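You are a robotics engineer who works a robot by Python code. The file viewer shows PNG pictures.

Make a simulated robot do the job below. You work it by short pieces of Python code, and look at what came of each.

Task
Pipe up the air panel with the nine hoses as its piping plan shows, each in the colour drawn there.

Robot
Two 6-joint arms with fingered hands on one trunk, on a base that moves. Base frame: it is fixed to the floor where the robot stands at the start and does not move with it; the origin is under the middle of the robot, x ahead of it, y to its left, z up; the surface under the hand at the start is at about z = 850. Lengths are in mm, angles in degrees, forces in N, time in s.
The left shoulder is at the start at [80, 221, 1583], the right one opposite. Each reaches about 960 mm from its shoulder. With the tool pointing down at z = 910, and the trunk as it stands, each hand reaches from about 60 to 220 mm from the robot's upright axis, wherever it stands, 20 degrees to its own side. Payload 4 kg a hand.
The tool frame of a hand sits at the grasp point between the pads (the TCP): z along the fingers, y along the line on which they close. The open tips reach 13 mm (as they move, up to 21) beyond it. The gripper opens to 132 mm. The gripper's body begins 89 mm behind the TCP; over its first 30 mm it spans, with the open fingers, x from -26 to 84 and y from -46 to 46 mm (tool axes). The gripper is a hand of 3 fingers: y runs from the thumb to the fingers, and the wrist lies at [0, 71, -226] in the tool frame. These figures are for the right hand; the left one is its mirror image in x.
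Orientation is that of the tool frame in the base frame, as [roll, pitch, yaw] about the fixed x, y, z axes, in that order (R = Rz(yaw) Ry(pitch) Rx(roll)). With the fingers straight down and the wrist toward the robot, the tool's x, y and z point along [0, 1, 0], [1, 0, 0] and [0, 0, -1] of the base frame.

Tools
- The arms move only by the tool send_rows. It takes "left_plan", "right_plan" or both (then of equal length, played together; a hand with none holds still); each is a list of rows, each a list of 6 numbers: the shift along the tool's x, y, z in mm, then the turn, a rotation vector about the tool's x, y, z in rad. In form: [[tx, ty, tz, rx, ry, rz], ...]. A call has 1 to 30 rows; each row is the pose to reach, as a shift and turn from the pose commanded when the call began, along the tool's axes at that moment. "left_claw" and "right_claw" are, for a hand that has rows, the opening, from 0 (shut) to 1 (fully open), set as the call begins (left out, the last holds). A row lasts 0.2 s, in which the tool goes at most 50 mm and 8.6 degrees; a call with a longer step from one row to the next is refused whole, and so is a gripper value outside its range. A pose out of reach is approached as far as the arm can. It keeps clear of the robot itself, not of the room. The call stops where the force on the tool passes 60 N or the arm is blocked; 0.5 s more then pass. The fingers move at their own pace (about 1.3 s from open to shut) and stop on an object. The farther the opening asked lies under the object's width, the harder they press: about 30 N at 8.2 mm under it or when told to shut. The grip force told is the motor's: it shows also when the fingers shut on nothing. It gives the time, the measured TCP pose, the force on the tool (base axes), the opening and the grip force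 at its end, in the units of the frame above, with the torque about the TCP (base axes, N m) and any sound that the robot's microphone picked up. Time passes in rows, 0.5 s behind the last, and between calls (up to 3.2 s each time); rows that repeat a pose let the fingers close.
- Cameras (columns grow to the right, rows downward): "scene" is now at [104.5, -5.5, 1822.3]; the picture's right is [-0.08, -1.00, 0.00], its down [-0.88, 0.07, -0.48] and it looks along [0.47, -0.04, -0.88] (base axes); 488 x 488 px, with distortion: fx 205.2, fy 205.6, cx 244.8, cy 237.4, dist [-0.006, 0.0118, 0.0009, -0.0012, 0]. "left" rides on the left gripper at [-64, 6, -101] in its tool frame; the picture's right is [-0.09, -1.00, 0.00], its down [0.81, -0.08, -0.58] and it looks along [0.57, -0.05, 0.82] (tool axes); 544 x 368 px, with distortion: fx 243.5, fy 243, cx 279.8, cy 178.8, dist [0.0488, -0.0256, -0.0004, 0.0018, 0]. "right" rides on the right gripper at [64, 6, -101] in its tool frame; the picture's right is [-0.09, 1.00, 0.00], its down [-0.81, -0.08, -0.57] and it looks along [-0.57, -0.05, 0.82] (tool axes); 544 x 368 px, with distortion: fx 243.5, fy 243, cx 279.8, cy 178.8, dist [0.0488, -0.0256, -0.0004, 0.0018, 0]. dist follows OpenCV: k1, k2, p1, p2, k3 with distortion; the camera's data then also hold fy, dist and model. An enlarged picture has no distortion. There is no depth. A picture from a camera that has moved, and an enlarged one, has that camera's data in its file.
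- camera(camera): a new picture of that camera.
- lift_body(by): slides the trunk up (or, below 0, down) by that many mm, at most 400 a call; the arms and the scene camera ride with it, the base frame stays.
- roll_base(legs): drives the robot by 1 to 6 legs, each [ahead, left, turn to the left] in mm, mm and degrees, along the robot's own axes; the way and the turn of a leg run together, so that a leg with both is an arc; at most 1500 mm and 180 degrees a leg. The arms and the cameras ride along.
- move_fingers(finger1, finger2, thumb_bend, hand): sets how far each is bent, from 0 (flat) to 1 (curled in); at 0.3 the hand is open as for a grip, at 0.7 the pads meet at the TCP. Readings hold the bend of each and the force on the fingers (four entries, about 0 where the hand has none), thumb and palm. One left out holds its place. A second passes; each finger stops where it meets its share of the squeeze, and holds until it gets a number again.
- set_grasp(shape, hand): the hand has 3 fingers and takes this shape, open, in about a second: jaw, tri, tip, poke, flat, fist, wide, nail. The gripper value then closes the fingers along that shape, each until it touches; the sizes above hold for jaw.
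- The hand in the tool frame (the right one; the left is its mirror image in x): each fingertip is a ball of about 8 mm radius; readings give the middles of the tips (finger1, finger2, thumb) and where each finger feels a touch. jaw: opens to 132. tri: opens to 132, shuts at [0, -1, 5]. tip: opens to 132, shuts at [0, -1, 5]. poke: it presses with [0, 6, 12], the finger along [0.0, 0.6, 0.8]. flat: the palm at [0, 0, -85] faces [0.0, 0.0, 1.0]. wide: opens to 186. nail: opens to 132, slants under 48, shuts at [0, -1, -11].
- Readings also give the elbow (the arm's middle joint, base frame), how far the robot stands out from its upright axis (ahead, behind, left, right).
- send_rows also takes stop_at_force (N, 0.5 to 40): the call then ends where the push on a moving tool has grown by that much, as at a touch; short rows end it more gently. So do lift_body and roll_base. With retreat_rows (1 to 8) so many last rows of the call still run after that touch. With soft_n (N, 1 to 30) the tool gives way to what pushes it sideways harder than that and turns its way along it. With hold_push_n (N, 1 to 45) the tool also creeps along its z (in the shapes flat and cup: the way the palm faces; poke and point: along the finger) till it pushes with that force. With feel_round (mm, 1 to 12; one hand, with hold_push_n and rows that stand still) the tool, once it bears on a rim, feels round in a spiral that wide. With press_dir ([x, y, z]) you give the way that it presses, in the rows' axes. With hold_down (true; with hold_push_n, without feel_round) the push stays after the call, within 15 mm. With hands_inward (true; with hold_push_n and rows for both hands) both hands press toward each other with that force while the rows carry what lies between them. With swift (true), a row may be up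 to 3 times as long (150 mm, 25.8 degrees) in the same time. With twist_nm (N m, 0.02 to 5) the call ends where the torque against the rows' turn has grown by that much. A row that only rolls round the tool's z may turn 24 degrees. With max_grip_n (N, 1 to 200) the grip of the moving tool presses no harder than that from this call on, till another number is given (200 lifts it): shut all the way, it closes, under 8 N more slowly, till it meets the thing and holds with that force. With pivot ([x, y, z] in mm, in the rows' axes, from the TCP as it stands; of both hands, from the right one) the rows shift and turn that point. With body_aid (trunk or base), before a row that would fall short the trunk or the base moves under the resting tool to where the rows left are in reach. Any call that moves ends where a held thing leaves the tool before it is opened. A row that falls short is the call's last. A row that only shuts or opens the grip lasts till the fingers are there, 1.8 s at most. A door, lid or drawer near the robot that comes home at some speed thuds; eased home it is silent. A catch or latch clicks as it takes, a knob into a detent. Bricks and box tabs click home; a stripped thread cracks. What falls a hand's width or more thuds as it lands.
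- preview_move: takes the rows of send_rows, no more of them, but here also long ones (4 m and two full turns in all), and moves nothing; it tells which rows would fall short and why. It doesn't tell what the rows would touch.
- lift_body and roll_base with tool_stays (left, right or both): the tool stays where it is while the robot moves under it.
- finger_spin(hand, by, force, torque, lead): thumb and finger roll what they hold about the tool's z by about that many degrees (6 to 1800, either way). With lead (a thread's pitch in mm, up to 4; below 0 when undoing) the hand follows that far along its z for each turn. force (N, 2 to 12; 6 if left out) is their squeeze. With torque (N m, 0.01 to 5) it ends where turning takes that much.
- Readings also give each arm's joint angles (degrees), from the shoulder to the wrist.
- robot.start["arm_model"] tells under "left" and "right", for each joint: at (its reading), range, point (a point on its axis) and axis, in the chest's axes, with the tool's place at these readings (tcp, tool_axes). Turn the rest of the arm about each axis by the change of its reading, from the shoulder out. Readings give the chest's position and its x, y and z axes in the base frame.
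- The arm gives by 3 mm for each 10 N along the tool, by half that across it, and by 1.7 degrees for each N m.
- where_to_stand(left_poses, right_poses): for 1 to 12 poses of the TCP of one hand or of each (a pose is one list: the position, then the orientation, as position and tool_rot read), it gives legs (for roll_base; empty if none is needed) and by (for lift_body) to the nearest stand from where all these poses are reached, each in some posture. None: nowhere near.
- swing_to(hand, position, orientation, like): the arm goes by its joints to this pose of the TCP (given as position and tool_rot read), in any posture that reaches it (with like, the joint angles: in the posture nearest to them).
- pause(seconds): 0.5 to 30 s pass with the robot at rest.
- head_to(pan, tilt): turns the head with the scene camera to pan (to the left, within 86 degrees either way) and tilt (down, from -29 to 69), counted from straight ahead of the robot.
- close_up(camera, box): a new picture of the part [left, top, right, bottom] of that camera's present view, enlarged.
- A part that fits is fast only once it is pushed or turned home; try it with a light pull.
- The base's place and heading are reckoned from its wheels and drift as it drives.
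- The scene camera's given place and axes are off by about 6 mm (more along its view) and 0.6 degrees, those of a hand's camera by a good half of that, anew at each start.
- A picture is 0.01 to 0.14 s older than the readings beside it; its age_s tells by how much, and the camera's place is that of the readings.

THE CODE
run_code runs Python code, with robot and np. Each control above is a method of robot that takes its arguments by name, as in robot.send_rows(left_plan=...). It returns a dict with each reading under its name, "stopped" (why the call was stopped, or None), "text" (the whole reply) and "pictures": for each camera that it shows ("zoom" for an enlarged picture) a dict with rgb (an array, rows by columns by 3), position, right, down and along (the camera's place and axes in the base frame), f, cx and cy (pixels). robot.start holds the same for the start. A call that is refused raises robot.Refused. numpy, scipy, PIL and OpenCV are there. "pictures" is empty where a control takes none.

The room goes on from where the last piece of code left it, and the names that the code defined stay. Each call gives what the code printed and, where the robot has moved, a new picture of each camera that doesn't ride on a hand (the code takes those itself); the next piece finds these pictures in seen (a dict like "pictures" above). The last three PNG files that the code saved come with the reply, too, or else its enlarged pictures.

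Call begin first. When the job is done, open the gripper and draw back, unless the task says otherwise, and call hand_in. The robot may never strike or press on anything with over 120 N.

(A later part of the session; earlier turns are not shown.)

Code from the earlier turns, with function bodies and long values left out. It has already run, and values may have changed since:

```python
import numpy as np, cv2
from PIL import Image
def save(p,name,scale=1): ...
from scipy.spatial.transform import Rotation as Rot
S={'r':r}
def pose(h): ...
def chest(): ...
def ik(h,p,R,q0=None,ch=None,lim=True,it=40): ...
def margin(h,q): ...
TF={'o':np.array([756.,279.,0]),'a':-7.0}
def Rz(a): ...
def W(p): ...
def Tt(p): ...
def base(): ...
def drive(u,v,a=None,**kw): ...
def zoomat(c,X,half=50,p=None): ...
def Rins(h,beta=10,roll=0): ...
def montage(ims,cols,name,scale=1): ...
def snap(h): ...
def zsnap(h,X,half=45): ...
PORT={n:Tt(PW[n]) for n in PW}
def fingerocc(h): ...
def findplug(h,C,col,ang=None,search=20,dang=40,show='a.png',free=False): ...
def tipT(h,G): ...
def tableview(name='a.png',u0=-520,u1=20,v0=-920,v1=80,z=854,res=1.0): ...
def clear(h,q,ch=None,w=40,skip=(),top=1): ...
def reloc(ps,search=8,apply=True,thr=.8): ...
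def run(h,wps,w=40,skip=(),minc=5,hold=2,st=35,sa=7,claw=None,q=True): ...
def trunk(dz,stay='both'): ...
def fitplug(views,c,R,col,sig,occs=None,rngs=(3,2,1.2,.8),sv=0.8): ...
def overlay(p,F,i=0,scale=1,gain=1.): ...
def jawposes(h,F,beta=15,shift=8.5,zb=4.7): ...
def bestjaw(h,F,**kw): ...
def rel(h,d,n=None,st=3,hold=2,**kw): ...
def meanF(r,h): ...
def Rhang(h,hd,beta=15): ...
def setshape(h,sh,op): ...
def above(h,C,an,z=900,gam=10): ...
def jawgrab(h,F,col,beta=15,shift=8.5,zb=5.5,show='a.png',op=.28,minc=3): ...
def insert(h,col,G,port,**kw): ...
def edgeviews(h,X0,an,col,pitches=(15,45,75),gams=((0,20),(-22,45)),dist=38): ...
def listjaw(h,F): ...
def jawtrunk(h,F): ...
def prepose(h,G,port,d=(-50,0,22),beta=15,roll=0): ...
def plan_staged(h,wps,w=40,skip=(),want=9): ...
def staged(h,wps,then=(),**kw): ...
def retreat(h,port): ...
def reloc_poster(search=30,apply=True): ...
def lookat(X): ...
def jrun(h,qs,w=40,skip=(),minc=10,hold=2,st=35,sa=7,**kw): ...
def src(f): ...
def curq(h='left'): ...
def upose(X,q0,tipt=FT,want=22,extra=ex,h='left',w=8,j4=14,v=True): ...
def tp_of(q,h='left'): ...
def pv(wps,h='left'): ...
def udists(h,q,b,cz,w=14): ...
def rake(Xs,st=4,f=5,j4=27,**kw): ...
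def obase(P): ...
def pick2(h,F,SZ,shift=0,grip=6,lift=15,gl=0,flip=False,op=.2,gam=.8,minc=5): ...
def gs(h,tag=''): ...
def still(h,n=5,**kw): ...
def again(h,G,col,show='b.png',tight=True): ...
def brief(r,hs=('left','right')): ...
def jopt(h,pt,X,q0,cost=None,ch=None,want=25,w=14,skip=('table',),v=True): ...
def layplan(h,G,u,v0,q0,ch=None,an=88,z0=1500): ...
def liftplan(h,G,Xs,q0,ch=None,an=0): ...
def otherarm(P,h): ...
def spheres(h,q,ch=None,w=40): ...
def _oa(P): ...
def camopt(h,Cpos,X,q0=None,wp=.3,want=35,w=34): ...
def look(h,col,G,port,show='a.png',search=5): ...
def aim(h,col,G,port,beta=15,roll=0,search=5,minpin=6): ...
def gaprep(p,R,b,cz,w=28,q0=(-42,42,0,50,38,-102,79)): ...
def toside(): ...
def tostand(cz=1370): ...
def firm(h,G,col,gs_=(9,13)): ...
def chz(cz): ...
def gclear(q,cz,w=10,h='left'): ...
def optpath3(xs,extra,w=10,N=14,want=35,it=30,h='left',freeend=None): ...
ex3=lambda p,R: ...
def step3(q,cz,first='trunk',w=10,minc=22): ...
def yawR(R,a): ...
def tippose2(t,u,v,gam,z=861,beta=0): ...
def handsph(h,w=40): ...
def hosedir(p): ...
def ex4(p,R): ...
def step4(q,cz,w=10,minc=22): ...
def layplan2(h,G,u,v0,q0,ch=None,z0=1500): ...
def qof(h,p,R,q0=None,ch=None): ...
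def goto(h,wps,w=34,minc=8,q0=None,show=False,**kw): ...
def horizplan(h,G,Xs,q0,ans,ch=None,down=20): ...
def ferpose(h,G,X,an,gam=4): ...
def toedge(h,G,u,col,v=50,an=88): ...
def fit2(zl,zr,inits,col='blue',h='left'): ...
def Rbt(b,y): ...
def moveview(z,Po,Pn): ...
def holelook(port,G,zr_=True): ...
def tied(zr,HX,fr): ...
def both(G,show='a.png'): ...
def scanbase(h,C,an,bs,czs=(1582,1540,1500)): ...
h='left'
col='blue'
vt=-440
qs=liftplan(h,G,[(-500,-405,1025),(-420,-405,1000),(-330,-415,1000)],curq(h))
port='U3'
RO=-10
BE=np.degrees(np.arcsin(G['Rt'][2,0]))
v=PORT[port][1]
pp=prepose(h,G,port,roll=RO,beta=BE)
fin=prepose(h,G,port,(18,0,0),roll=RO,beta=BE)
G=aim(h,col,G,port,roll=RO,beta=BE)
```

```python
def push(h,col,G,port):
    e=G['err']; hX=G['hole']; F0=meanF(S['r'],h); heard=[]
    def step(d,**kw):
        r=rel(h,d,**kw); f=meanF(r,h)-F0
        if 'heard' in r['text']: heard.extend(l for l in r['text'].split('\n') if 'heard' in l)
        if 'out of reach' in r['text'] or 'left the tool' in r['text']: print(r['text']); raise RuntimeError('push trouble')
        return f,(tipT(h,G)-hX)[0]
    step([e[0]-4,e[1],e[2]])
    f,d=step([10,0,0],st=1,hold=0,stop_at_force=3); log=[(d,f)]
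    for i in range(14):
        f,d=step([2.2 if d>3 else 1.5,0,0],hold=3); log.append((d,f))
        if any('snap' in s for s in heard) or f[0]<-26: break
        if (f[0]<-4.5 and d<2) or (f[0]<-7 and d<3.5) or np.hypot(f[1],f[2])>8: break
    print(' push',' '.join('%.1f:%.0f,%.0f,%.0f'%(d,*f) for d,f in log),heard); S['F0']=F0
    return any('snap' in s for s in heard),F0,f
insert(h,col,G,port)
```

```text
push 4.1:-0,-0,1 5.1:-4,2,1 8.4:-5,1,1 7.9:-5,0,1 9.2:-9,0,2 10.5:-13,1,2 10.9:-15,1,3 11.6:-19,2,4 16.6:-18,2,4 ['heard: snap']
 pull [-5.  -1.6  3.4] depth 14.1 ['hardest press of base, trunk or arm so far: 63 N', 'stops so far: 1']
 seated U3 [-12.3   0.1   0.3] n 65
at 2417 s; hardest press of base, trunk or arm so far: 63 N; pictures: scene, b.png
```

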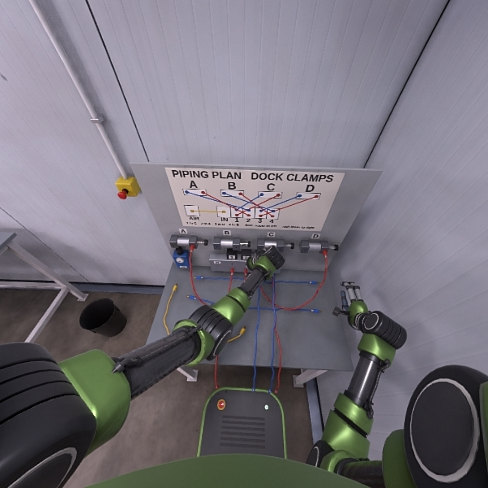

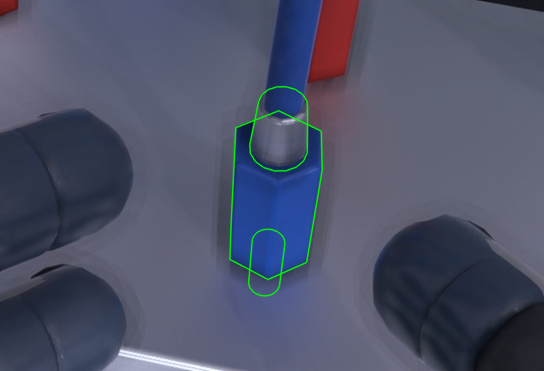

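```python
retreat(h,port); tableview(u0=-600,v1=130);
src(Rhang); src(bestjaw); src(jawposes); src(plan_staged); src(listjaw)
def scanins(h,port,bs,ros,czs=(1582,1540,1500,1460),beta=18):
    c,Cc=chest(); b=base(); Gn=dict(ct=np.array([8.5*(1 if h=='left' else -1),0,6.5])); s=1 if h=='left' else -1
    for bu,bv in bs:
      for ro in ros:
        best=None
        for cz in czs:
            ch=(np.r_[c[:2]+(Rz(TF['a'])@np.array([bu-b[0],bv-b[1],0]))[:2],cz],Cc); R=Rins(h,beta,ro); sc=[]
            for d in(-90,-20):
                q,e=ik(h,W(PORT[port]+[d,0,0]),R,ch=ch,lim=False); sc.append((margin(h,q) if e<1 else -e,np.round(q).tolist()))
            m=min(sc)
            if best is None or m[0]>best[0]: best=(round(m[0]),cz,m[1])
        print(port,h,bu,bv,ro,best)
scanins('left','D1',[(-725,-440),(-725,-470)],(0,-15,-30))
scanins('right','D1',[(-745,-400)],(0,15))
```

```text
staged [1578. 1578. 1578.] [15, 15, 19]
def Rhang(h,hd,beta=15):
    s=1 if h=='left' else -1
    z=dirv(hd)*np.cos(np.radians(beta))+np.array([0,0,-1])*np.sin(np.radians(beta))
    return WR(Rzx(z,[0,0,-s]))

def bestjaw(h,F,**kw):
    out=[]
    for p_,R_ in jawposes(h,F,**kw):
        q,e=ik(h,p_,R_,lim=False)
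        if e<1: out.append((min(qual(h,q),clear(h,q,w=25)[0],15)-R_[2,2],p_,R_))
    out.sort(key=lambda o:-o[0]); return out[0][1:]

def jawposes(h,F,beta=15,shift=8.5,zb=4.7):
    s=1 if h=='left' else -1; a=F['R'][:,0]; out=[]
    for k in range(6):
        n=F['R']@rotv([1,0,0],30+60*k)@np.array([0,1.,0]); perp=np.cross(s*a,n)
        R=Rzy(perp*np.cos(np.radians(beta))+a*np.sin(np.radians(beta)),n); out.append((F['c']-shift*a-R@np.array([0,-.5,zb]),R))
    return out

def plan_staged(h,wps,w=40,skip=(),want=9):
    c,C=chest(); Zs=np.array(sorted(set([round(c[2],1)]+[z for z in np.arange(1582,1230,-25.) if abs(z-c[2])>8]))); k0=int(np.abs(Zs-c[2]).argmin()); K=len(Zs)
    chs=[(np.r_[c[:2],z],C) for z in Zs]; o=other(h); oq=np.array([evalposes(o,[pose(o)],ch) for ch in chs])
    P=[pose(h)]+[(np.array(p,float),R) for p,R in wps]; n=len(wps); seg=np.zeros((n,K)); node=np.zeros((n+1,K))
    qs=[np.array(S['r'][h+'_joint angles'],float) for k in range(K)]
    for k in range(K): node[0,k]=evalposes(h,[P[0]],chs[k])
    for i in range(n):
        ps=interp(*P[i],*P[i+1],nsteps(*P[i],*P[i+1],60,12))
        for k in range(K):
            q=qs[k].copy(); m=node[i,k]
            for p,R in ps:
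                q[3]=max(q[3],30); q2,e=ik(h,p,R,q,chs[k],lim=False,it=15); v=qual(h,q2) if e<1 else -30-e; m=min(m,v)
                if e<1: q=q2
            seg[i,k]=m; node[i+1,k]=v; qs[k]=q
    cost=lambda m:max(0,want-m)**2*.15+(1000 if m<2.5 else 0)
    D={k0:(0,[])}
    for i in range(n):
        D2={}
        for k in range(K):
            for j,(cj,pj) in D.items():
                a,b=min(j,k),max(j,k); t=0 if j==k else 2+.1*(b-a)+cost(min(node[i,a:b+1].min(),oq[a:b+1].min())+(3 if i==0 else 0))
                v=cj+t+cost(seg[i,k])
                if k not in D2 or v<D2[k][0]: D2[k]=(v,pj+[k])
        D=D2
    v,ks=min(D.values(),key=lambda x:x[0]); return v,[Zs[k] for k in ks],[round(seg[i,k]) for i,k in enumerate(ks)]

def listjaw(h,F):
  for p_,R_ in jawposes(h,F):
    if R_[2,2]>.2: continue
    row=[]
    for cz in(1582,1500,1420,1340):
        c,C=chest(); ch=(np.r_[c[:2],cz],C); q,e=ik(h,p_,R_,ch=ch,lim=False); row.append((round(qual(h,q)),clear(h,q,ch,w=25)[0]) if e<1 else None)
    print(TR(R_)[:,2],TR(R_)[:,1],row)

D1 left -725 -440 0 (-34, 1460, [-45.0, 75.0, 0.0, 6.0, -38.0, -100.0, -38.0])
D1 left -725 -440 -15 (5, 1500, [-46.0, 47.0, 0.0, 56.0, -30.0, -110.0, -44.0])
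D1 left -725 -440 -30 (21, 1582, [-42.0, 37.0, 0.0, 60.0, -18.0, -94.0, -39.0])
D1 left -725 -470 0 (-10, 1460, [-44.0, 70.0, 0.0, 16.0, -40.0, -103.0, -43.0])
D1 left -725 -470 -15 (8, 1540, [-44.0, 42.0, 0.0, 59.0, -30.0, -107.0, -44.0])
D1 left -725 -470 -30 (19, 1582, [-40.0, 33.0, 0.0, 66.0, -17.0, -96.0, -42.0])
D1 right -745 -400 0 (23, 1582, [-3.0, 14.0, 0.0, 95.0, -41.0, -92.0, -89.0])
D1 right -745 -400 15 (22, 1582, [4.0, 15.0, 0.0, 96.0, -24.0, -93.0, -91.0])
at 2423 s; hardest press of base, trunk or arm so far: 63 N; pictures: scene, a.png
```

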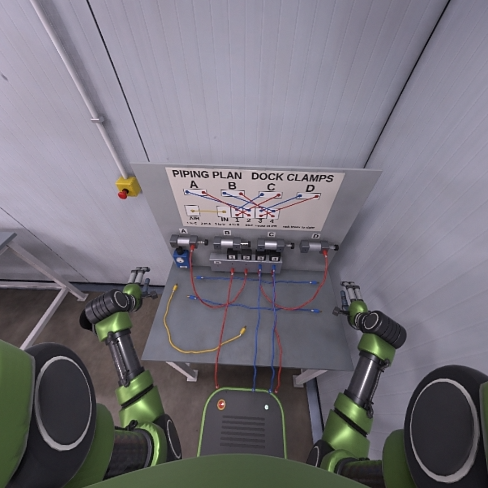

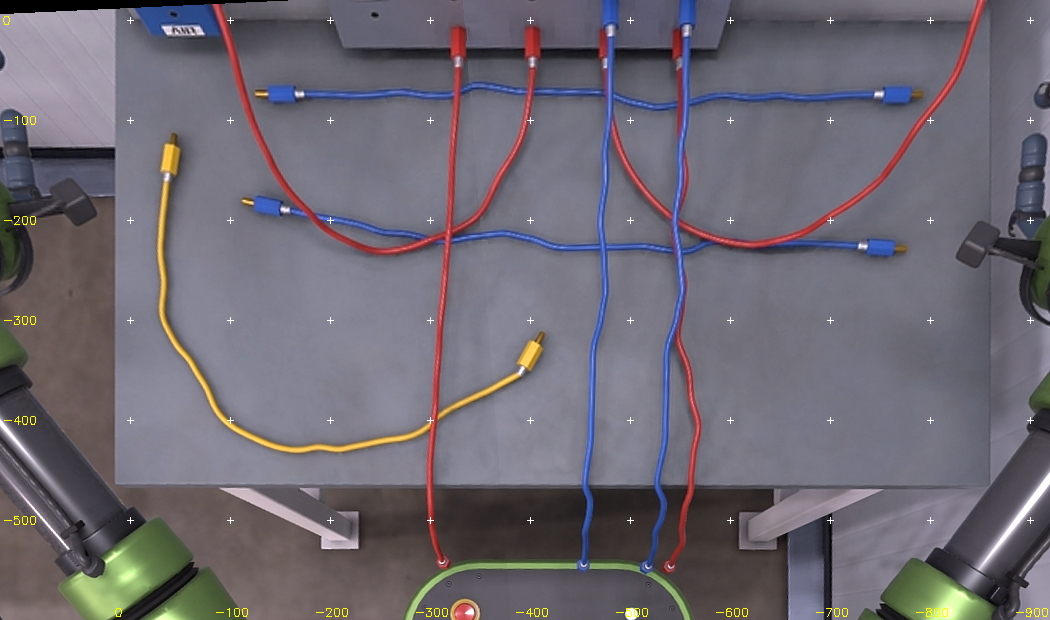

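```python
scanbase('left',[-137,-39],-5,[(-730,-421),(-700,-380),(-745,-350),(-700,-300)],(1582,1540,1500))
```

```text
-730 -421 1582 [ 11.  37.   0.  17. -49. -54. -76.] 5.9 15 | up -61 32 (40, 'air', 'cam')
-730 -421 1540 [ 11.  28.   0.  42. -42. -65. -88.] 0.1 40 | up -70 45 (36, 'air', 'cam')
-730 -421 1500 [ 11.  24.   0.  55. -40. -72. -95.] 0.0 43 | up -76 39 (36, 'air', 'cam')
-700 -380 1582 [  6.  25.   0.  39. -44. -63. -81.] 0.0 37 | up -68 47 (36, 'air', 'cam')
-700 -380 1540 [  6.  20.   0.  55. -41. -71. -89.] 0.0 44 | up -75 40 (36, 'air', 'cam')
-700 -380 1500 [  6.  17.   0.  66. -39. -77. -94.] 0.0 38 | up -81 34 (36, 'air', 'cam')
-745 -350 1582 [  3.  41.   0.  11. -48. -57. -68.] 17.9 9 | up -65 27 (43, 'air', 'cam')
-745 -350 1540 [  3.  30.   0.  38. -42. -69. -81.] 0.0 36 | up -74 41 (36, 'air', 'cam')
-745 -350 1500 [  3.  26.   0.  53. -40. -76. -88.] 0.0 39 | up -81 34 (36, 'air', 'cam')
-700 -300 1582 [ -3.  24.   0.  40. -42. -69. -74.] 0.1 38 | up -75 40 (36, 'air', 'cam')
-700 -300 1540 [ -3.  19.   0.  56. -40. -77. -81.] 0.0 38 | up -82 33 (36, 'air', 'cam')
-700 -300 1500 [ -3.  17.   0.  66. -39. -84. -87.] 0.1 31 | up -87 28 (36, 'air', 'cam')
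at 2423 s; hardest press of base, trunk or arm so far: 63 N; pictures: none, as the robot has not moved
```

```python
h='left'; col='yellow'; C=[-137,-39]; an=-5
trunk(1530-chest()[0][2]); setshape(h,'nail',.25)
goto(h,[above(h,[-200,0],an,z=990,gam=20),above(h,C,an,z=902,gam=10)],show=True)
F=findplug(h,C,col,an); F['col']=col; save(zoomat('scene',W([-130,-100,1000]),40),'b.png',1.2)
```

```text
[  25.   18.    0.   85.  -17.  -93. -122.] [[-198.0, -27.0, 1071.0], [-190.0, -24.0, 1017.0]]
[  14.   23.    0.   62.  -29.  -76. -104.] [[-180.0, -11.0, 963.0], [-159.0, -24.0, 933.0]]
jrun left 21 (41, 'air', 'cam')
left T [-137.3  -41.9  904.3] F [ 0.1  0.3 -1.1] w 33.4 g 0.0 q [  14   23    0   63  -29  -77 -104]
plug yellow coarse 0.86 [-141.   -42.7  858.1] rpy [-0.5  2.7 -9.1] n 97 32 med 0.09
at 2432 s; hardest press of base, trunk or arm so far: 63 N; pictures: scene, a.png, b.png
```

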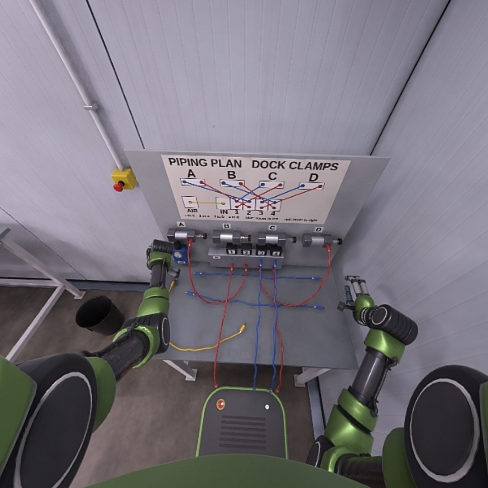

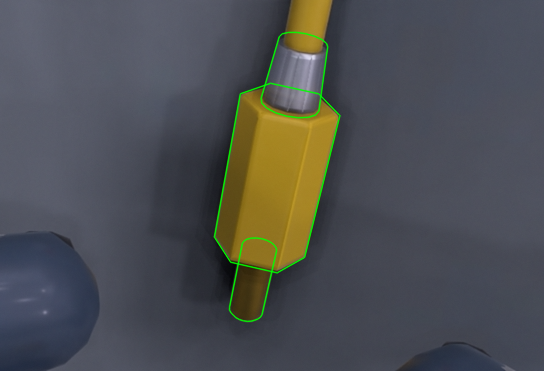

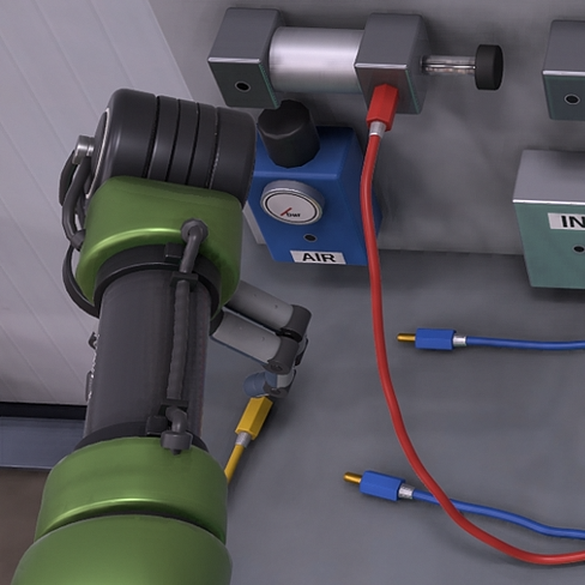

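```python
G=pick2(h,F,850,shift=0,minc=8); G=firm(h,G,col)
```

```text
down: tips z [859.4 860.1 860.7] mid err [2.4 1. ]
shut w 11.7 g 5.4 ff [2.4, 2.7] 4.2 tips [[-11.2, 14.1, -11.2], [11.4, 13.5, -11.2], [-0.5, -15.2, -11.0]] touch [[-12.5, 8.3, -8.6], [10.8, 6.8, -7.1], [-0.2, -8.6, -8.6]] F [-0.3 -0.2  3. ]
lift w 9.8 g 6.1 ff [1.6, 2.4] 3.8 tips [[-11.7, 12.4, -11.7], [11.7, 11.6, -11.1], [-0.5, -12.3, -12.8]] touch [[-13.1, 6.9, -4.5], [9.2, 6.0, -4.9], [0.0, -6.7, -8.8]] F [-0.2 -0.2 -0.2]
inhand c [-0.7 -1.  -5.3] beta 1.7 yaw -0.9 roll 2 n 46 25 med 0.06 sd [0.5 0.1 0.8 3.  0.9 0.3]
g9 w 9.2 g 9.1 ff [2.8, 3.3] 5.8 tips [[-11.7, 12.4, -11.7], [11.7, 11.6, -11.1], [0.5, -12.2, -12.3]] touch [[-12.1, 6.3, -5.1], [9.1, 5.9, -5.4], [-0.4, -7.5, -9.0]] F [ 0.1  0.1 -0.3]
g13 w 8.0 g 12.5 ff [5.1, 5.5] 10.0 tips [[-11.7, 12.4, -11.7], [11.8, 10.6, -11.2], [0.5, -12.2, -12.3]] touch [[-10.5, 5.8, -5.3], [8.9, 6.0, -3.9], [-0.4, -6.2, -10.4]] F [ 0.  -0.  -0.1]
inhand c [-0.6 -1.4 -5.2] beta 1.9 yaw -0.6 roll 6 n 46 med 0.06
wait w 7.2 g 13.0 ff [5.1, 6.0] 10.9 tips [[-12.4, 11.3, -10.7], [11.8, 10.6, -11.2], [0.3, -12.7, -12.3]] touch [[-11.2, 6.1, -3.6], [8.3, 6.4, -4.0], [-0.3, -7.1, -8.8]] F [ 0.1  0.1 -0.2]
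inhand c [-0.8 -2.  -4.9] beta 1.3 yaw -0.3 roll 58 n 48 med 0.07
at 2448 s; hardest press of base, trunk or arm so far: 63 N; pictures: scene, b.png, a.png
```

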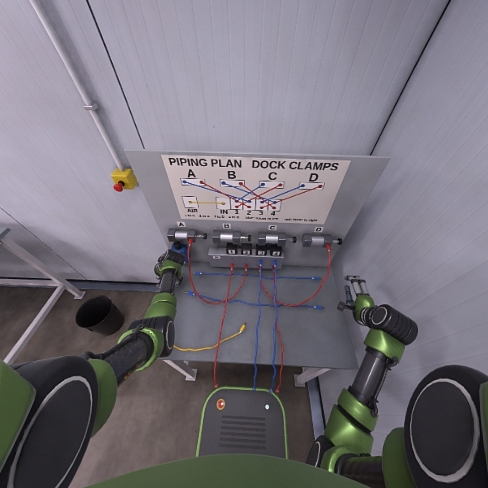

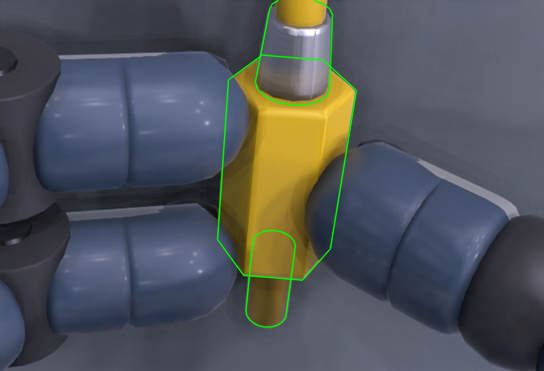

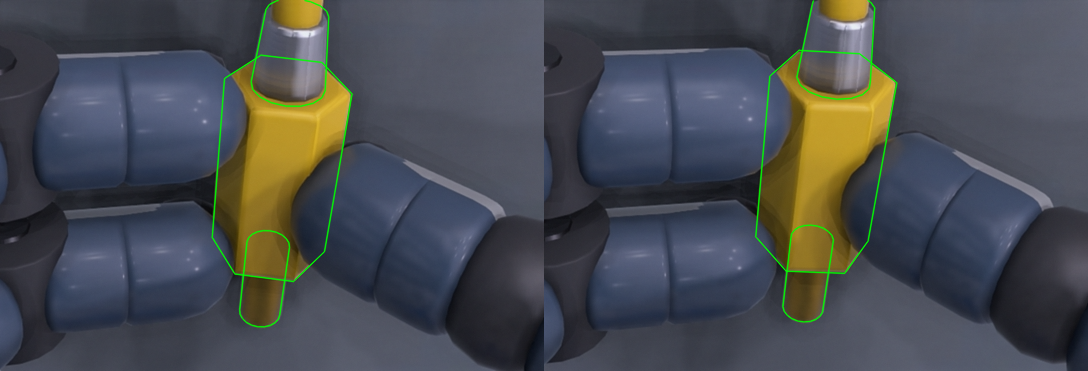

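```python
trunk(25)
goto(h,[ferpose(h,G,[-180,-25,888],10,10),ferpose(h,G,[-220,5,890],45,16),ferpose(h,G,[-262,42,882],80,18)],w=10,st=12,stop_at_force=3,minc=3); gs(h); tableview('b.png',u0=-560,v1=130);
```

```text
jrun left 17 (21, 'table', 'tip')
left T [-254.1   64.   877.4] F [-1.   0.4 -1.1] w 8.0 g 13.6 q [ 34  16   0  65 -16 -96 -44]
 w 8.0 g 13.6 ff [5.9, 6.6] 12.2 tips [[-12.4, 11.3, -10.7], [11.8, 10.6, -11.2], [0.3, -12.7, -12.3]] touch [[-9.6, 5.9, -3.5], [10.0, 5.9, -4.0], [0.8, -7.3, -8.5]] F [-0.1 -0.1 -0.4]
at 2457 s; hardest press of base, trunk or arm so far: 63 N; pictures: scene, b.png
```

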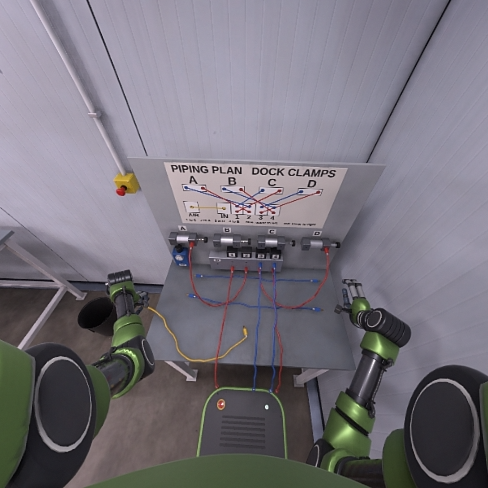

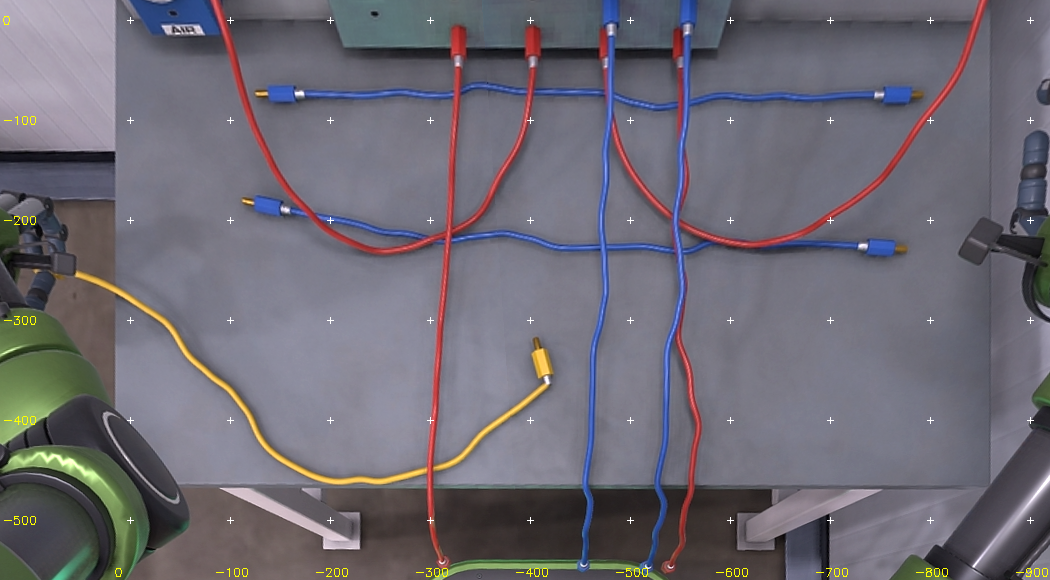

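```python
goto(h,[ferpose(h,G,[-215,50,882],75,16),ferpose(h,G,[-185,52,880],72,16)],w=10,st=12,stop_at_force=3,minc=3); gs(h); tableview('b.png',u0=-560,v1=130);
```

```text
jrun left 8 (49, 'table', 'tip')
left T [-174.    75.2  875.7] F [-0.8 -0.2  0.3] w 7.6 g 13.1 q [ 30  34   0  35 -17 -86 -44]
 w 7.6 g 13.1 ff [5.9, 5.5] 11.0 tips [[-12.4, 11.3, -10.7], [11.8, 10.6, -11.2], [0.3, -12.7, -12.3]] touch [[-10.3, 5.8, -3.8], [10.3, 6.3, -4.8], [0.3, -6.6, -8.9]] F [-0.   0.1 -0.6]
at 2460 s; hardest press of base, trunk or arm so far: 63 N; pictures: scene, b.png
```

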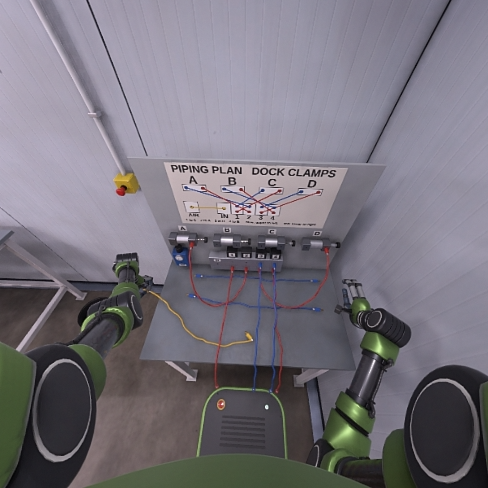

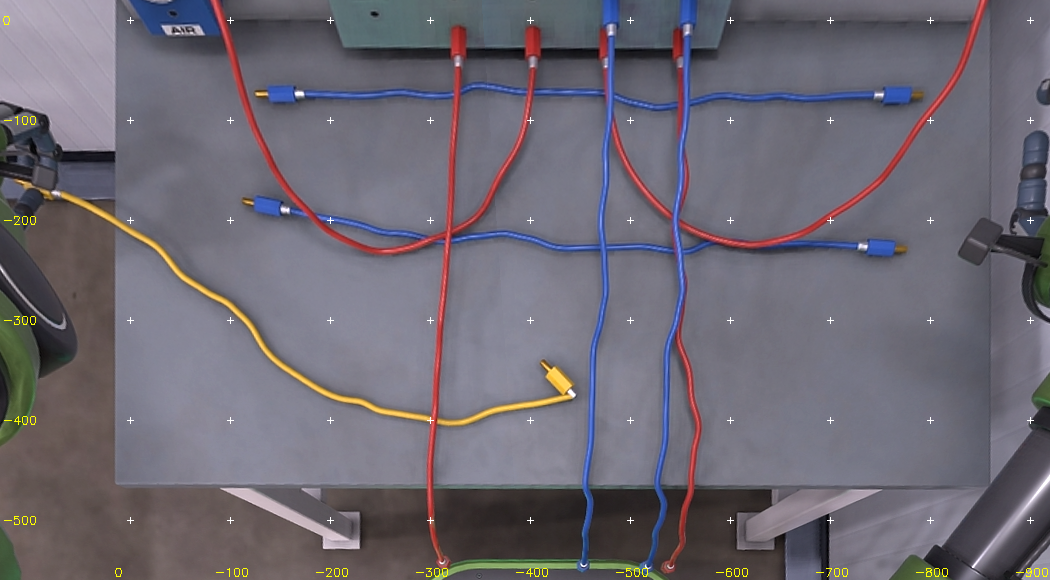

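```python
trunk(-30); F=toedge(h,G,-187,col,v=50,an=66); tableview('b.png',u0=-560,v1=130);
```

```text
UNSAFE left
left [-175.    70.7  849.9] q [ 26.7  47.9   0.    7.7 -24.7 -78.4 -40.5] margin 6 err 3.7 jump 22 (71, 'apron', 'finger')
Traceback (most recent call last):
  File "code318", line 1, in <module>
    trunk(-30); F=toedge(h,G,-187,col,v=50,an=66); tableview('b.png',u0=-560,v1=130);
                  ~~~~~~^^^^^^^^^^^^^^^^^^^^^^^^^
  File "code254", line 2, in toedge
    run(h,[ferpose(h,G,[u,v,855],an,8)],w=10,skip=('table',),st=8); still(h,6,**{h+'_claw':.35},max_grip_n=30); rel(h,[0,0,35],st=8); upd(robot.pause(seconds=.6))
    ~~~^^^^^^^^^^^^^^^^^^^^^^^^^^^^^^^^^^^^^^^^^^^^^^^^^^^^^^^^^^^
  File "code60", line 6, in run
    if not safe(h,wps,w,skip,minc): raise RuntimeError('unsafe path')
                                    ^^^^^^^^^^^^^^^^^^^^^^^^^^^^^^^^^
RuntimeError: unsafe path
at 2461 s; hardest press of base, trunk or arm so far: 63 N; pictures: scene
```

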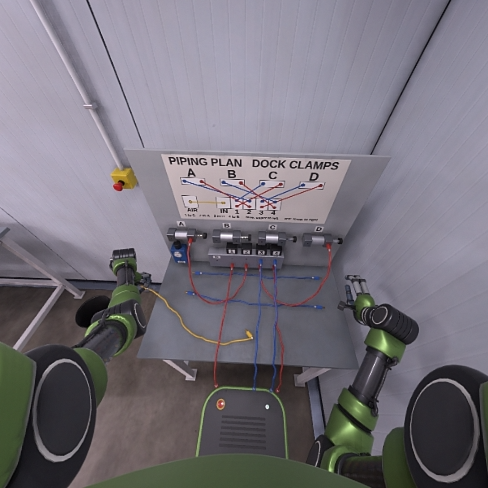

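```python
trunk(-40); F=toedge(h,G,-187,col,v=50,an=66); tableview('b.png',u0=-560,v1=130);
```

```text
Traceback (most recent call last):
  File "code319", line 1, in <module>
    trunk(-40); F=toedge(h,G,-187,col,v=50,an=66); tableview('b.png',u0=-560,v1=130);
                  ~~~~~~^^^^^^^^^^^^^^^^^^^^^^^^^
  File "code254", line 3, in toedge
    F=edgeviews(h,W([u,v+18,838]),an,col); listjaw(h,F); return F
  File "code92", line 8, in edgeviews
    return fit_free(V[::-1],O[::-1],X0,col,[an],pitches)
  File "code82", line 8, in fit_free
    o,d=ray(views[0],*bl[0]); X=o+d*((X0-o)@d)
        ~~~^^^^^^^^^^^^^^^^^
TypeError: Value after * must be an iterable, not NoneType
at 2475 s; hardest press of base, trunk or arm so far: 63 N; pictures: scene, 2106_zoom.png, 2109_zoom.png
```

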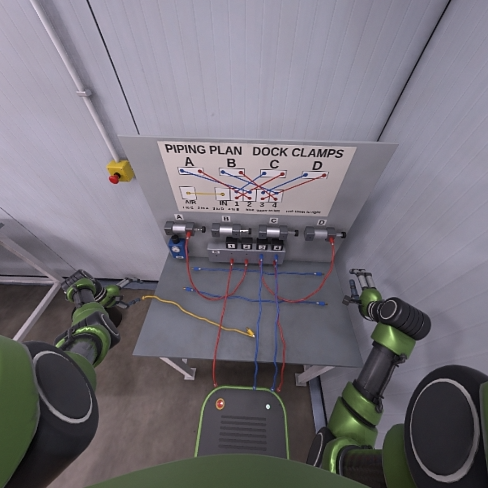

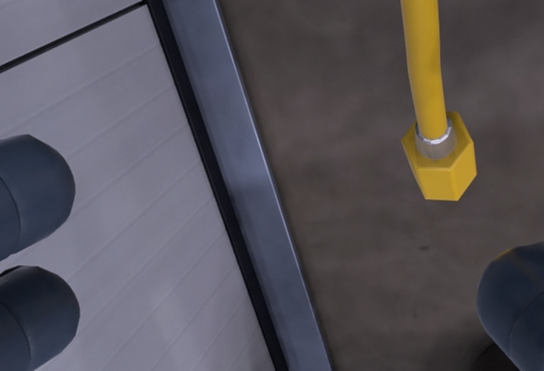

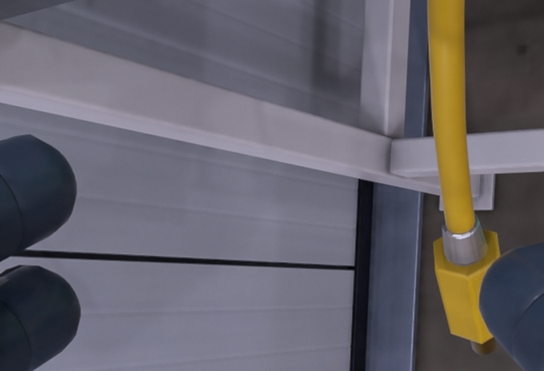

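```python
rel(h,[0,10,15],st=10)
F=edgeviews(h,W([-212,60,826]),75,col,pitches=(40,65),gams=((-15,20),(-30,42)),dist=42); listjaw(h,F); tableview('b.png',u0=-560,v1=130);
```

```text
free plug [-209.1   84.4  791.9] an 71.1 pitch 53.0 n 103 0 med 0.04 tri [1.13, 1.13] offs [array([0.7, 0.3, 0.9])]
[ 1.  -0.1 -0.2] [0.2 0.8 0.6] [None, None, (19, 17), (22, 17)]
[ 0.4 -0.6 -0.7] [0.9 0.2 0.3] [None, None, None, (-4, 50)]
[-0.6 -0.4 -0.7] [ 0.7 -0.6 -0.3] [None, None, None, None]
[-0.9  0.4 -0.3] [-0.2 -0.8 -0.6] [None, None, None, None]
at 2481 s; hardest press of base, trunk or arm so far: 63 N; pictures: scene, a.png, b.png
```

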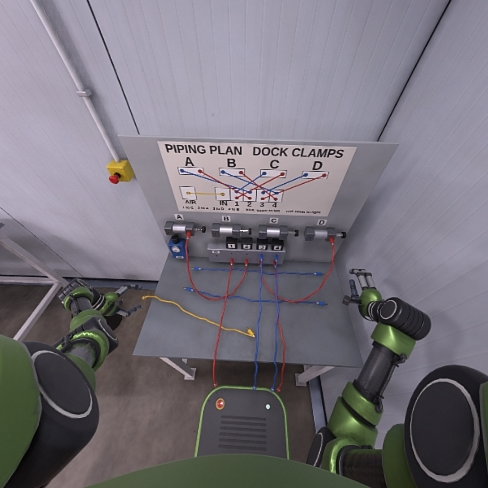

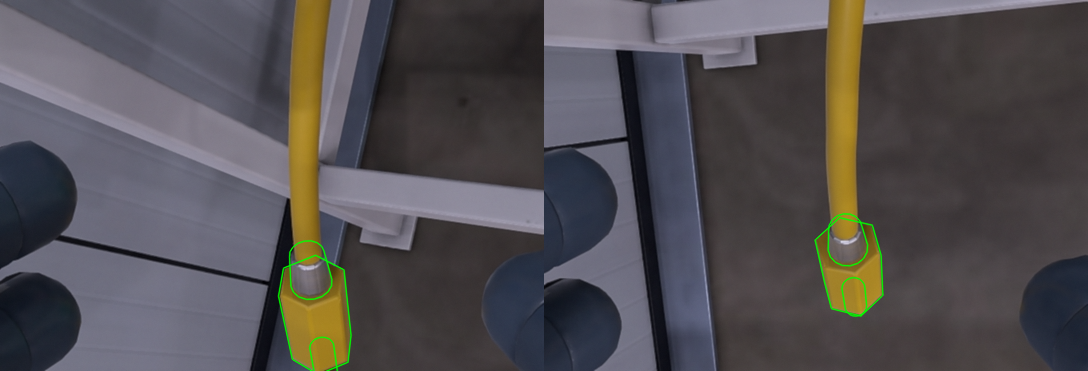

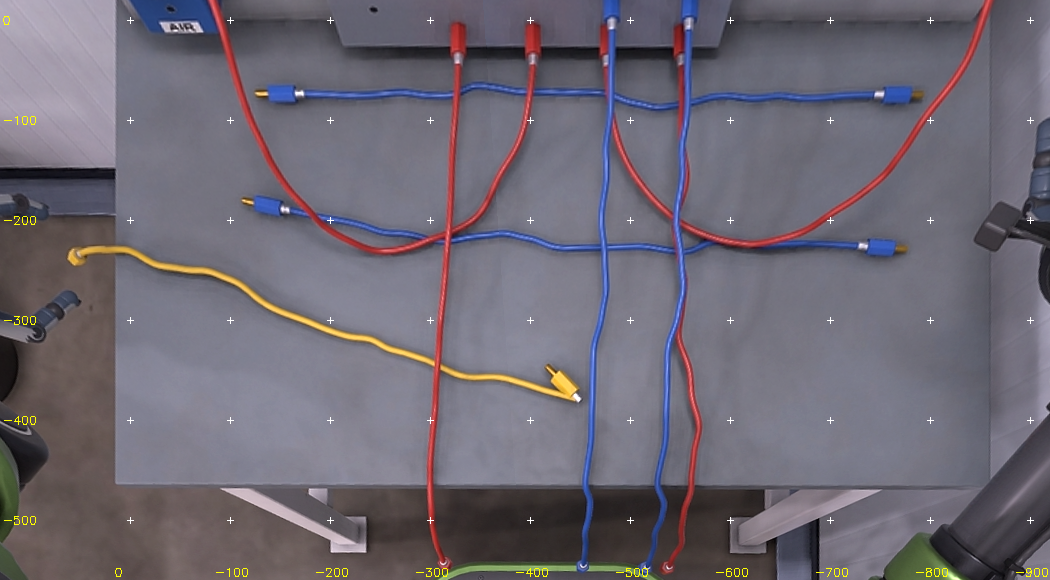

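```python
rel(h,[-25,15,5],st=15); jawtrunk(h,F)
gp,gR=bestjaw(h,F,beta=13,zb=5.4); run(h,[(gp-gR[:,2]*55,gR)],st=20,hold=2,claw=.4)
z=zsnap(h,F['c'],48); f=fitplug([z],F['c'],F['R'],col,[3,3,3,8,5,5],[fingerocc(h)],rngs=(4,3,2,1.2,.8)); print(Tt(f['c'])-F['T'],f['n'],f['med']); Image.fromarray(overlay(z,f)).save('b.png')
```

```text
trunk to (np.float64(13.466832450974826), np.int64(1422))
[ 3.3  1.5 -3.7] 89 0.03524018159494256
at 2486 s; hardest press of base, trunk or arm so far: 63 N; pictures: scene, b.png
```

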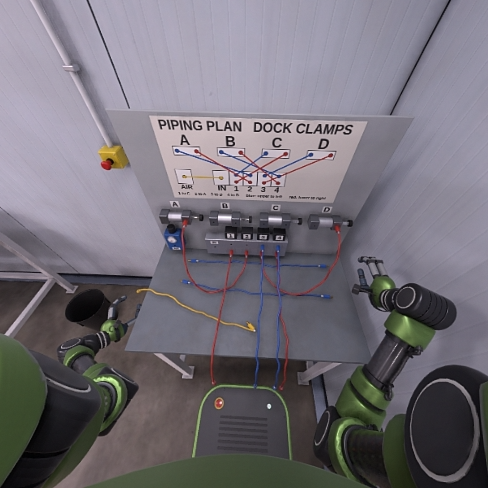

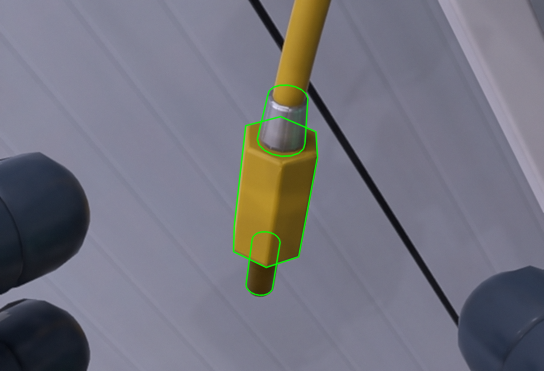

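```python
z1=z; o1=fingerocc(h); a=f['R'][:,0]
for ang in(35,-35):
    M=Rot.from_rotvec(a*np.radians(ang)).as_matrix(); tp,tR=pose(h); p2=f['c']+M@(tp-f['c']); R2=M@tR
    q,e=ik(h,p2,R2,q0=curq(h),lim=False); print(ang,np.round(q),e,margin(h,q),clear(h,q,w=53))
    if e<1 and margin(h,q)>4 and clear(h,q,w=53)[0]>12: break
run(h,[(p2,R2)],w=53,hold=3); z2=zsnap(h,f['c'],48); o2=fingerocc(h)
f2=fitplug([z1,z2],f['c'],f['R'],col,[4,4,4,8,5,5],[o1,o2],rngs=(4,3,2,1.2,.8)); print(Tt(f2['c']),Tt(f2['c'])-F['T'],f2['n'],f2['med'],f2['offs'])
montage([overlay(z1,f2,0),overlay(z2,f2,1)],2,'b.png')
```

```text
35 [  59.   31.    0.   41.   28. -107.  -58.] 0.00487184130368512 8.382520572384692 (65, 'table', 'finger')
[-204.9   86.   787.8] [ 4.3  1.5 -4.1] 177 0.056449308337447386 [0, array([-1.1, -0.8, -0.9])]
at 2488 s; hardest press of base, trunk or arm so far: 63 N; pictures: scene, b.png
```

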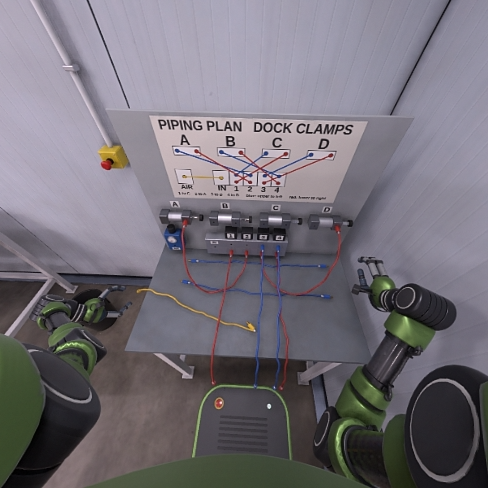

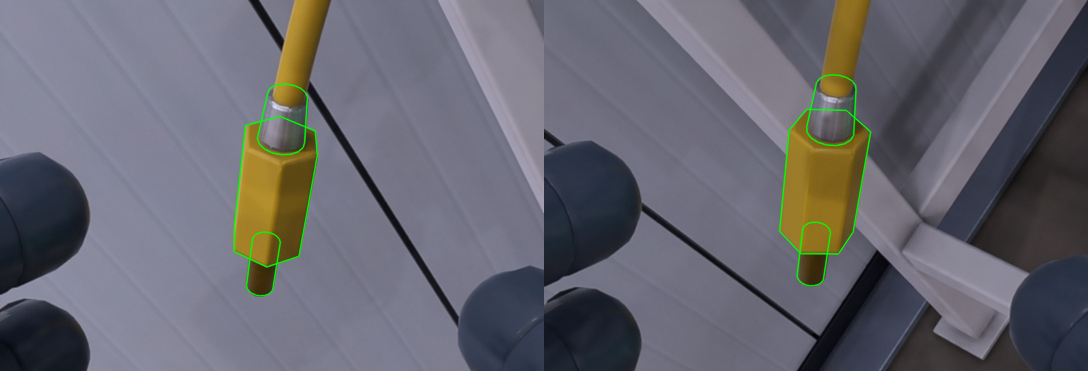

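```python
F=f2; gp,gR=bestjaw(h,F,beta=13,zb=5.4); run(h,[(gp-gR[:,2]*45,gR)],st=20,w=53)
G=jawgrab(h,F,col,zb=5.4,beta=13); still(h,4,left_claw=0,max_grip_n=16); gs(h); G=again(h,G,col,None)
```

```text
refit d [-1.1 -0.1 -0.6] n 76 med 0.02
w 9.3 g 21.0 [[-11.7, 10.8, 4.8], [12.3, 13.4, 5.3], [0.4, -11.0, 3.1]] [8.8, 9.8, 0.1, 0.0, 19.9, 0.1]
inhand c [8.4 1.2 6.1] beta 15.4 yaw -2.7 roll 32 n 48 17 med 0.04 sd [0.7 0.6 0.3 1.6 0.4 0.5]
 w 9.0 g 11.5 ff [5.7, 5.5] 11.7 tips [[-11.7, 10.8, 4.8], [12.0, 13.8, 5.0], [0.5, -12.0, 3.3]] touch [[-8.9, 6.6, 4.1], [11.4, 8.0, 4.8], [-0.7, -5.2, 4.3]] F [-0.1 -0.   0.1]
inhand c [8.2 1.2 6.4] beta 15.4 yaw -2.3 roll 32 n 50 med 0.02
at 2499 s; hardest press of base, trunk or arm so far: 63 N; pictures: scene, a.png
```

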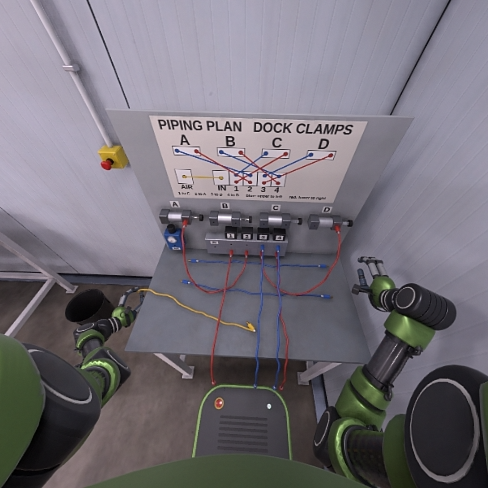

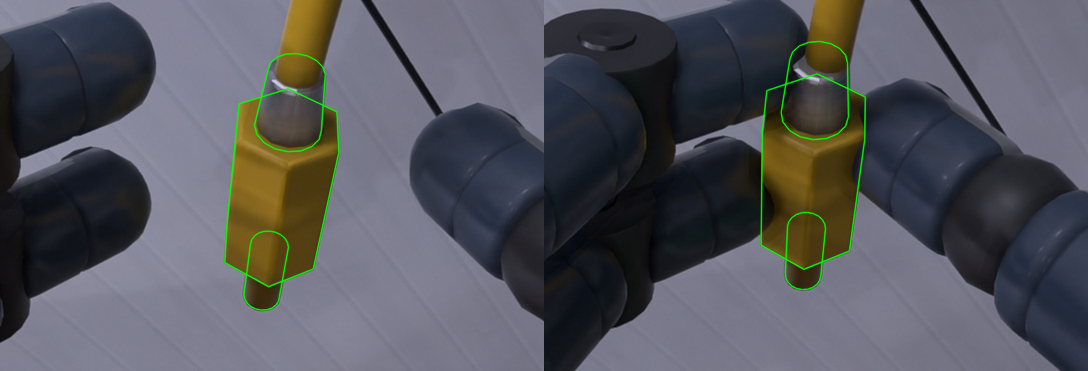

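```python
tp,tR=pose(h); run(h,[(tp+[0,20,110],tR)],w=14,st=20); gs(h)
trunk(1582-chest()[0][2])
qs=liftplan(h,G,[(-230,170,910),(-250,260,930),(-260,300,940)],curq(h),an=75)
jrun(h,qs,w=14,st=35); gs(h); tableview(u0=-560,v1=230); G=again(h,G,col,None)
```

```text
w 9.0 g 11.2 ff [5.3, 5.6] 11.2 tips [[-11.7, 10.8, 4.8], [12.0, 13.8, 5.0], [0.5, -12.0, 3.3]] touch [[-9.2, 6.2, 3.3], [10.9, 8.0, 4.9], [-0.1, -4.5, 3.5]] F [-0.1 -0.5  0.3]
q [ 54.  13.   0.  70.  11. -74. -53.] pt [-230.  170.  910.] z [0.81, 0.05, -0.58] x [-0.05, 1.0, 0.02] (182, 'apron', 'cam')
q [ 56.  19.   0.  68.  -2. -72. -49.] pt [-250.  260.  930.] z [0.72, 0.24, -0.65] x [-0.12, 0.97, 0.23] (243, 'apron', 'cam')
q [ 58.  23.   0.  64.  -6. -72. -50.] pt [-260.  300.  940.] z [0.68, 0.28, -0.68] x [-0.13, 0.96, 0.26] (265, 'arm', 'up')
jrun left 14 (51, 'table', 'finger')
left T [-262.3  314.1  941.5] F [-0.6  0.3  0.2] w 9.0 g 11.5 q [ 58  24   0  63  -6 -72 -50]
 w 9.0 g 11.5 ff [5.5, 5.3] 11.0 tips [[-11.7, 10.8, 4.8], [12.0, 13.8, 5.0], [0.5, -12.0, 3.3]] touch [[-8.5, 6.5, 2.8], [11.5, 7.9, 5.1], [0.2, -4.9, 3.8]] F [-0.2  0.2 -0.1]
inhand c [8.  1.3 5.7] beta 16.9 yaw -2.5 roll 30 n 51 med 0.08
at 2507 s; hardest press of base, trunk or arm so far: 63 N; pictures: scene, a.png
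```

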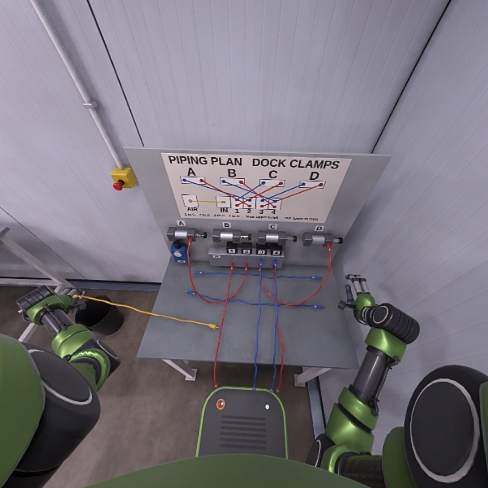

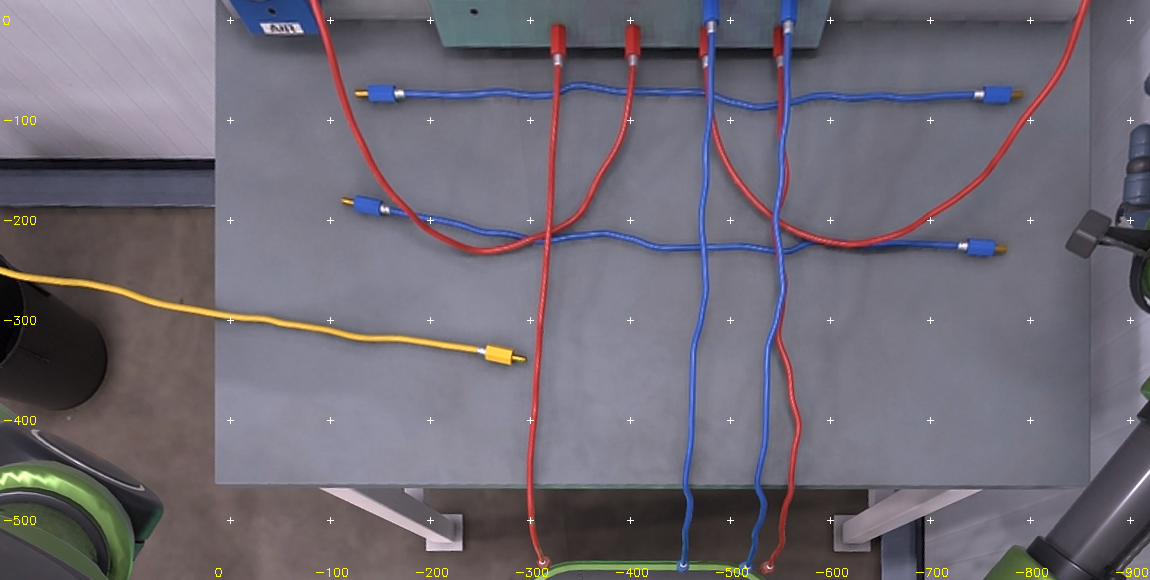

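```python
still(h,3,left_claw=0,max_grip_n=22); gs(h)
qs=liftplan(h,G,[(-280,270,1050),(-300,180,1220)],curq(h),an=70)
qs+=liftplan(h,G,[(-320,20,1360)],qs[-1],an=35); qs+=liftplan(h,G,[(-330,-150,1440),(-335,-220,1520)],qs[-1],an=0)
jrun(h,qs,w=14,st=35); gs(h); G=again(h,G,col,None)
drive(-950,-400,tool_stays='right'); vt=-215
qs=liftplan(h,G,[(-530,vt,1480),(-530,vt,1250),(-530,vt,1030)],curq(h))
jrun(h,qs,w=14); gs(h); G=again(h,G,col,'b.png'); tableview(u0=-660,v1=130);
```

```text
w 9.2 g 16.0 ff [6.4, 7.6] 14.7 tips [[-11.7, 10.8, 4.8], [12.0, 13.8, 5.0], [0.0, -10.6, 2.6]] touch [[-8.5, 7.3, 2.9], [11.0, 8.4, 4.9], [0.2, -5.6, 4.0]] F [ 0.1 -0.  -0.1]
q [ 60.  18.   0.  90.  -1. -91. -56.] pt [-280.  270. 1050.] z [0.74, 0.23, -0.64] x [-0.09, 0.97, 0.24] (265, 'arm', 'up')
q [  61.    9.    0.  125.   10. -107.  -51.] pt [-300.  180. 1220.] z [0.88, 0.25, -0.42] x [-0.13, 0.95, 0.28] (265, 'arm', 'up')
q [  70.    3.    0.  139.   59. -107.  -54.] pt [-320.   20. 1360.] z [0.95, -0.28, 0.12] x [0.24, 0.94, 0.24] (265, 'arm', 'up')
q [  53.    3.    0.  139.   90. -107.  -47.] pt [-330. -150. 1440.] z [0.53, -0.72, 0.45] x [0.76, 0.64, 0.14] (265, 'arm', 'up')
q [  39.   17.    0.  139.  100. -107.  -35.] pt [-335. -220. 1520.] z [0.23, -0.85, 0.46] x [0.92, 0.35, 0.19] (265, 'arm', 'up')
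jrun left 28 (248, 'table', 'cam')
left T [-323.4 -216.7 1521.2] F [-0.8 -0.6 -0.7] w 9.0 g 15.2 q [  40   17    0  140  100 -107  -35]
 w 9.0 g 15.2 ff [7.1, 7.5] 15.6 tips [[-11.7, 10.8, 4.8], [12.0, 13.8, 5.0], [0.0, -10.6, 2.6]] touch [[-9.0, 5.8, 2.6], [10.7, 9.4, 4.6], [-0.6, -4.8, 3.6]] F [-0.2 -0.4 -0.3]
inhand c [8.7 1.7 6.6] beta 19.5 yaw -1.4 roll 30 n 38 med 0.04
base [-940.7 -401.    -0.9] None [732.0, 290.0, 480.0, 431.0]
q [  37.   10.    0.  139.   93. -107.  -36.] pt [-530. -215. 1480.] z [0.32, -0.83, 0.46] x [0.92, 0.39, 0.07] (282, 'arm', 'up')
q [  38.  -16.    0.  139.   56. -107.  -61.] pt [-530. -215. 1250.] z [0.65, -0.76, 0.04] x [0.76, 0.65, -0.0] (153, 'body', 'elbow')
q [ 17. -18.   0. 125.  10. -97. -71.] pt [-530. -215. 1030.] z [0.5, -0.62, -0.61] x [0.83, 0.55, 0.11] (130, 'body', 'elbow')
jrun left 17 (130, 'body', 'elbow')
left T [-518.  -208.6 1027.6] F [ 0.3  0.1 -0.5] w 9.7 g 15.0 q [ 17 -18   0 125  10 -97 -71]
 w 9.7 g 15.0 ff [6.8, 7.9] 15.8 tips [[-11.7, 10.8, 4.8], [12.0, 13.8, 5.0], [0.0, -10.6, 2.6]] touch [[-10.0, 6.5, 2.7], [10.6, 9.0, 4.8], [-0.5, -4.6, 3.1]] F [-0.4  0.  -0.6]
inhand c [7.7 2.2 4.4] beta 20.7 yaw -1.1 roll 30 n 38 med 0.05
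at 2528 s; hardest press of base, trunk or arm so far: 63 N; pictures: scene, b.png, a.png
```

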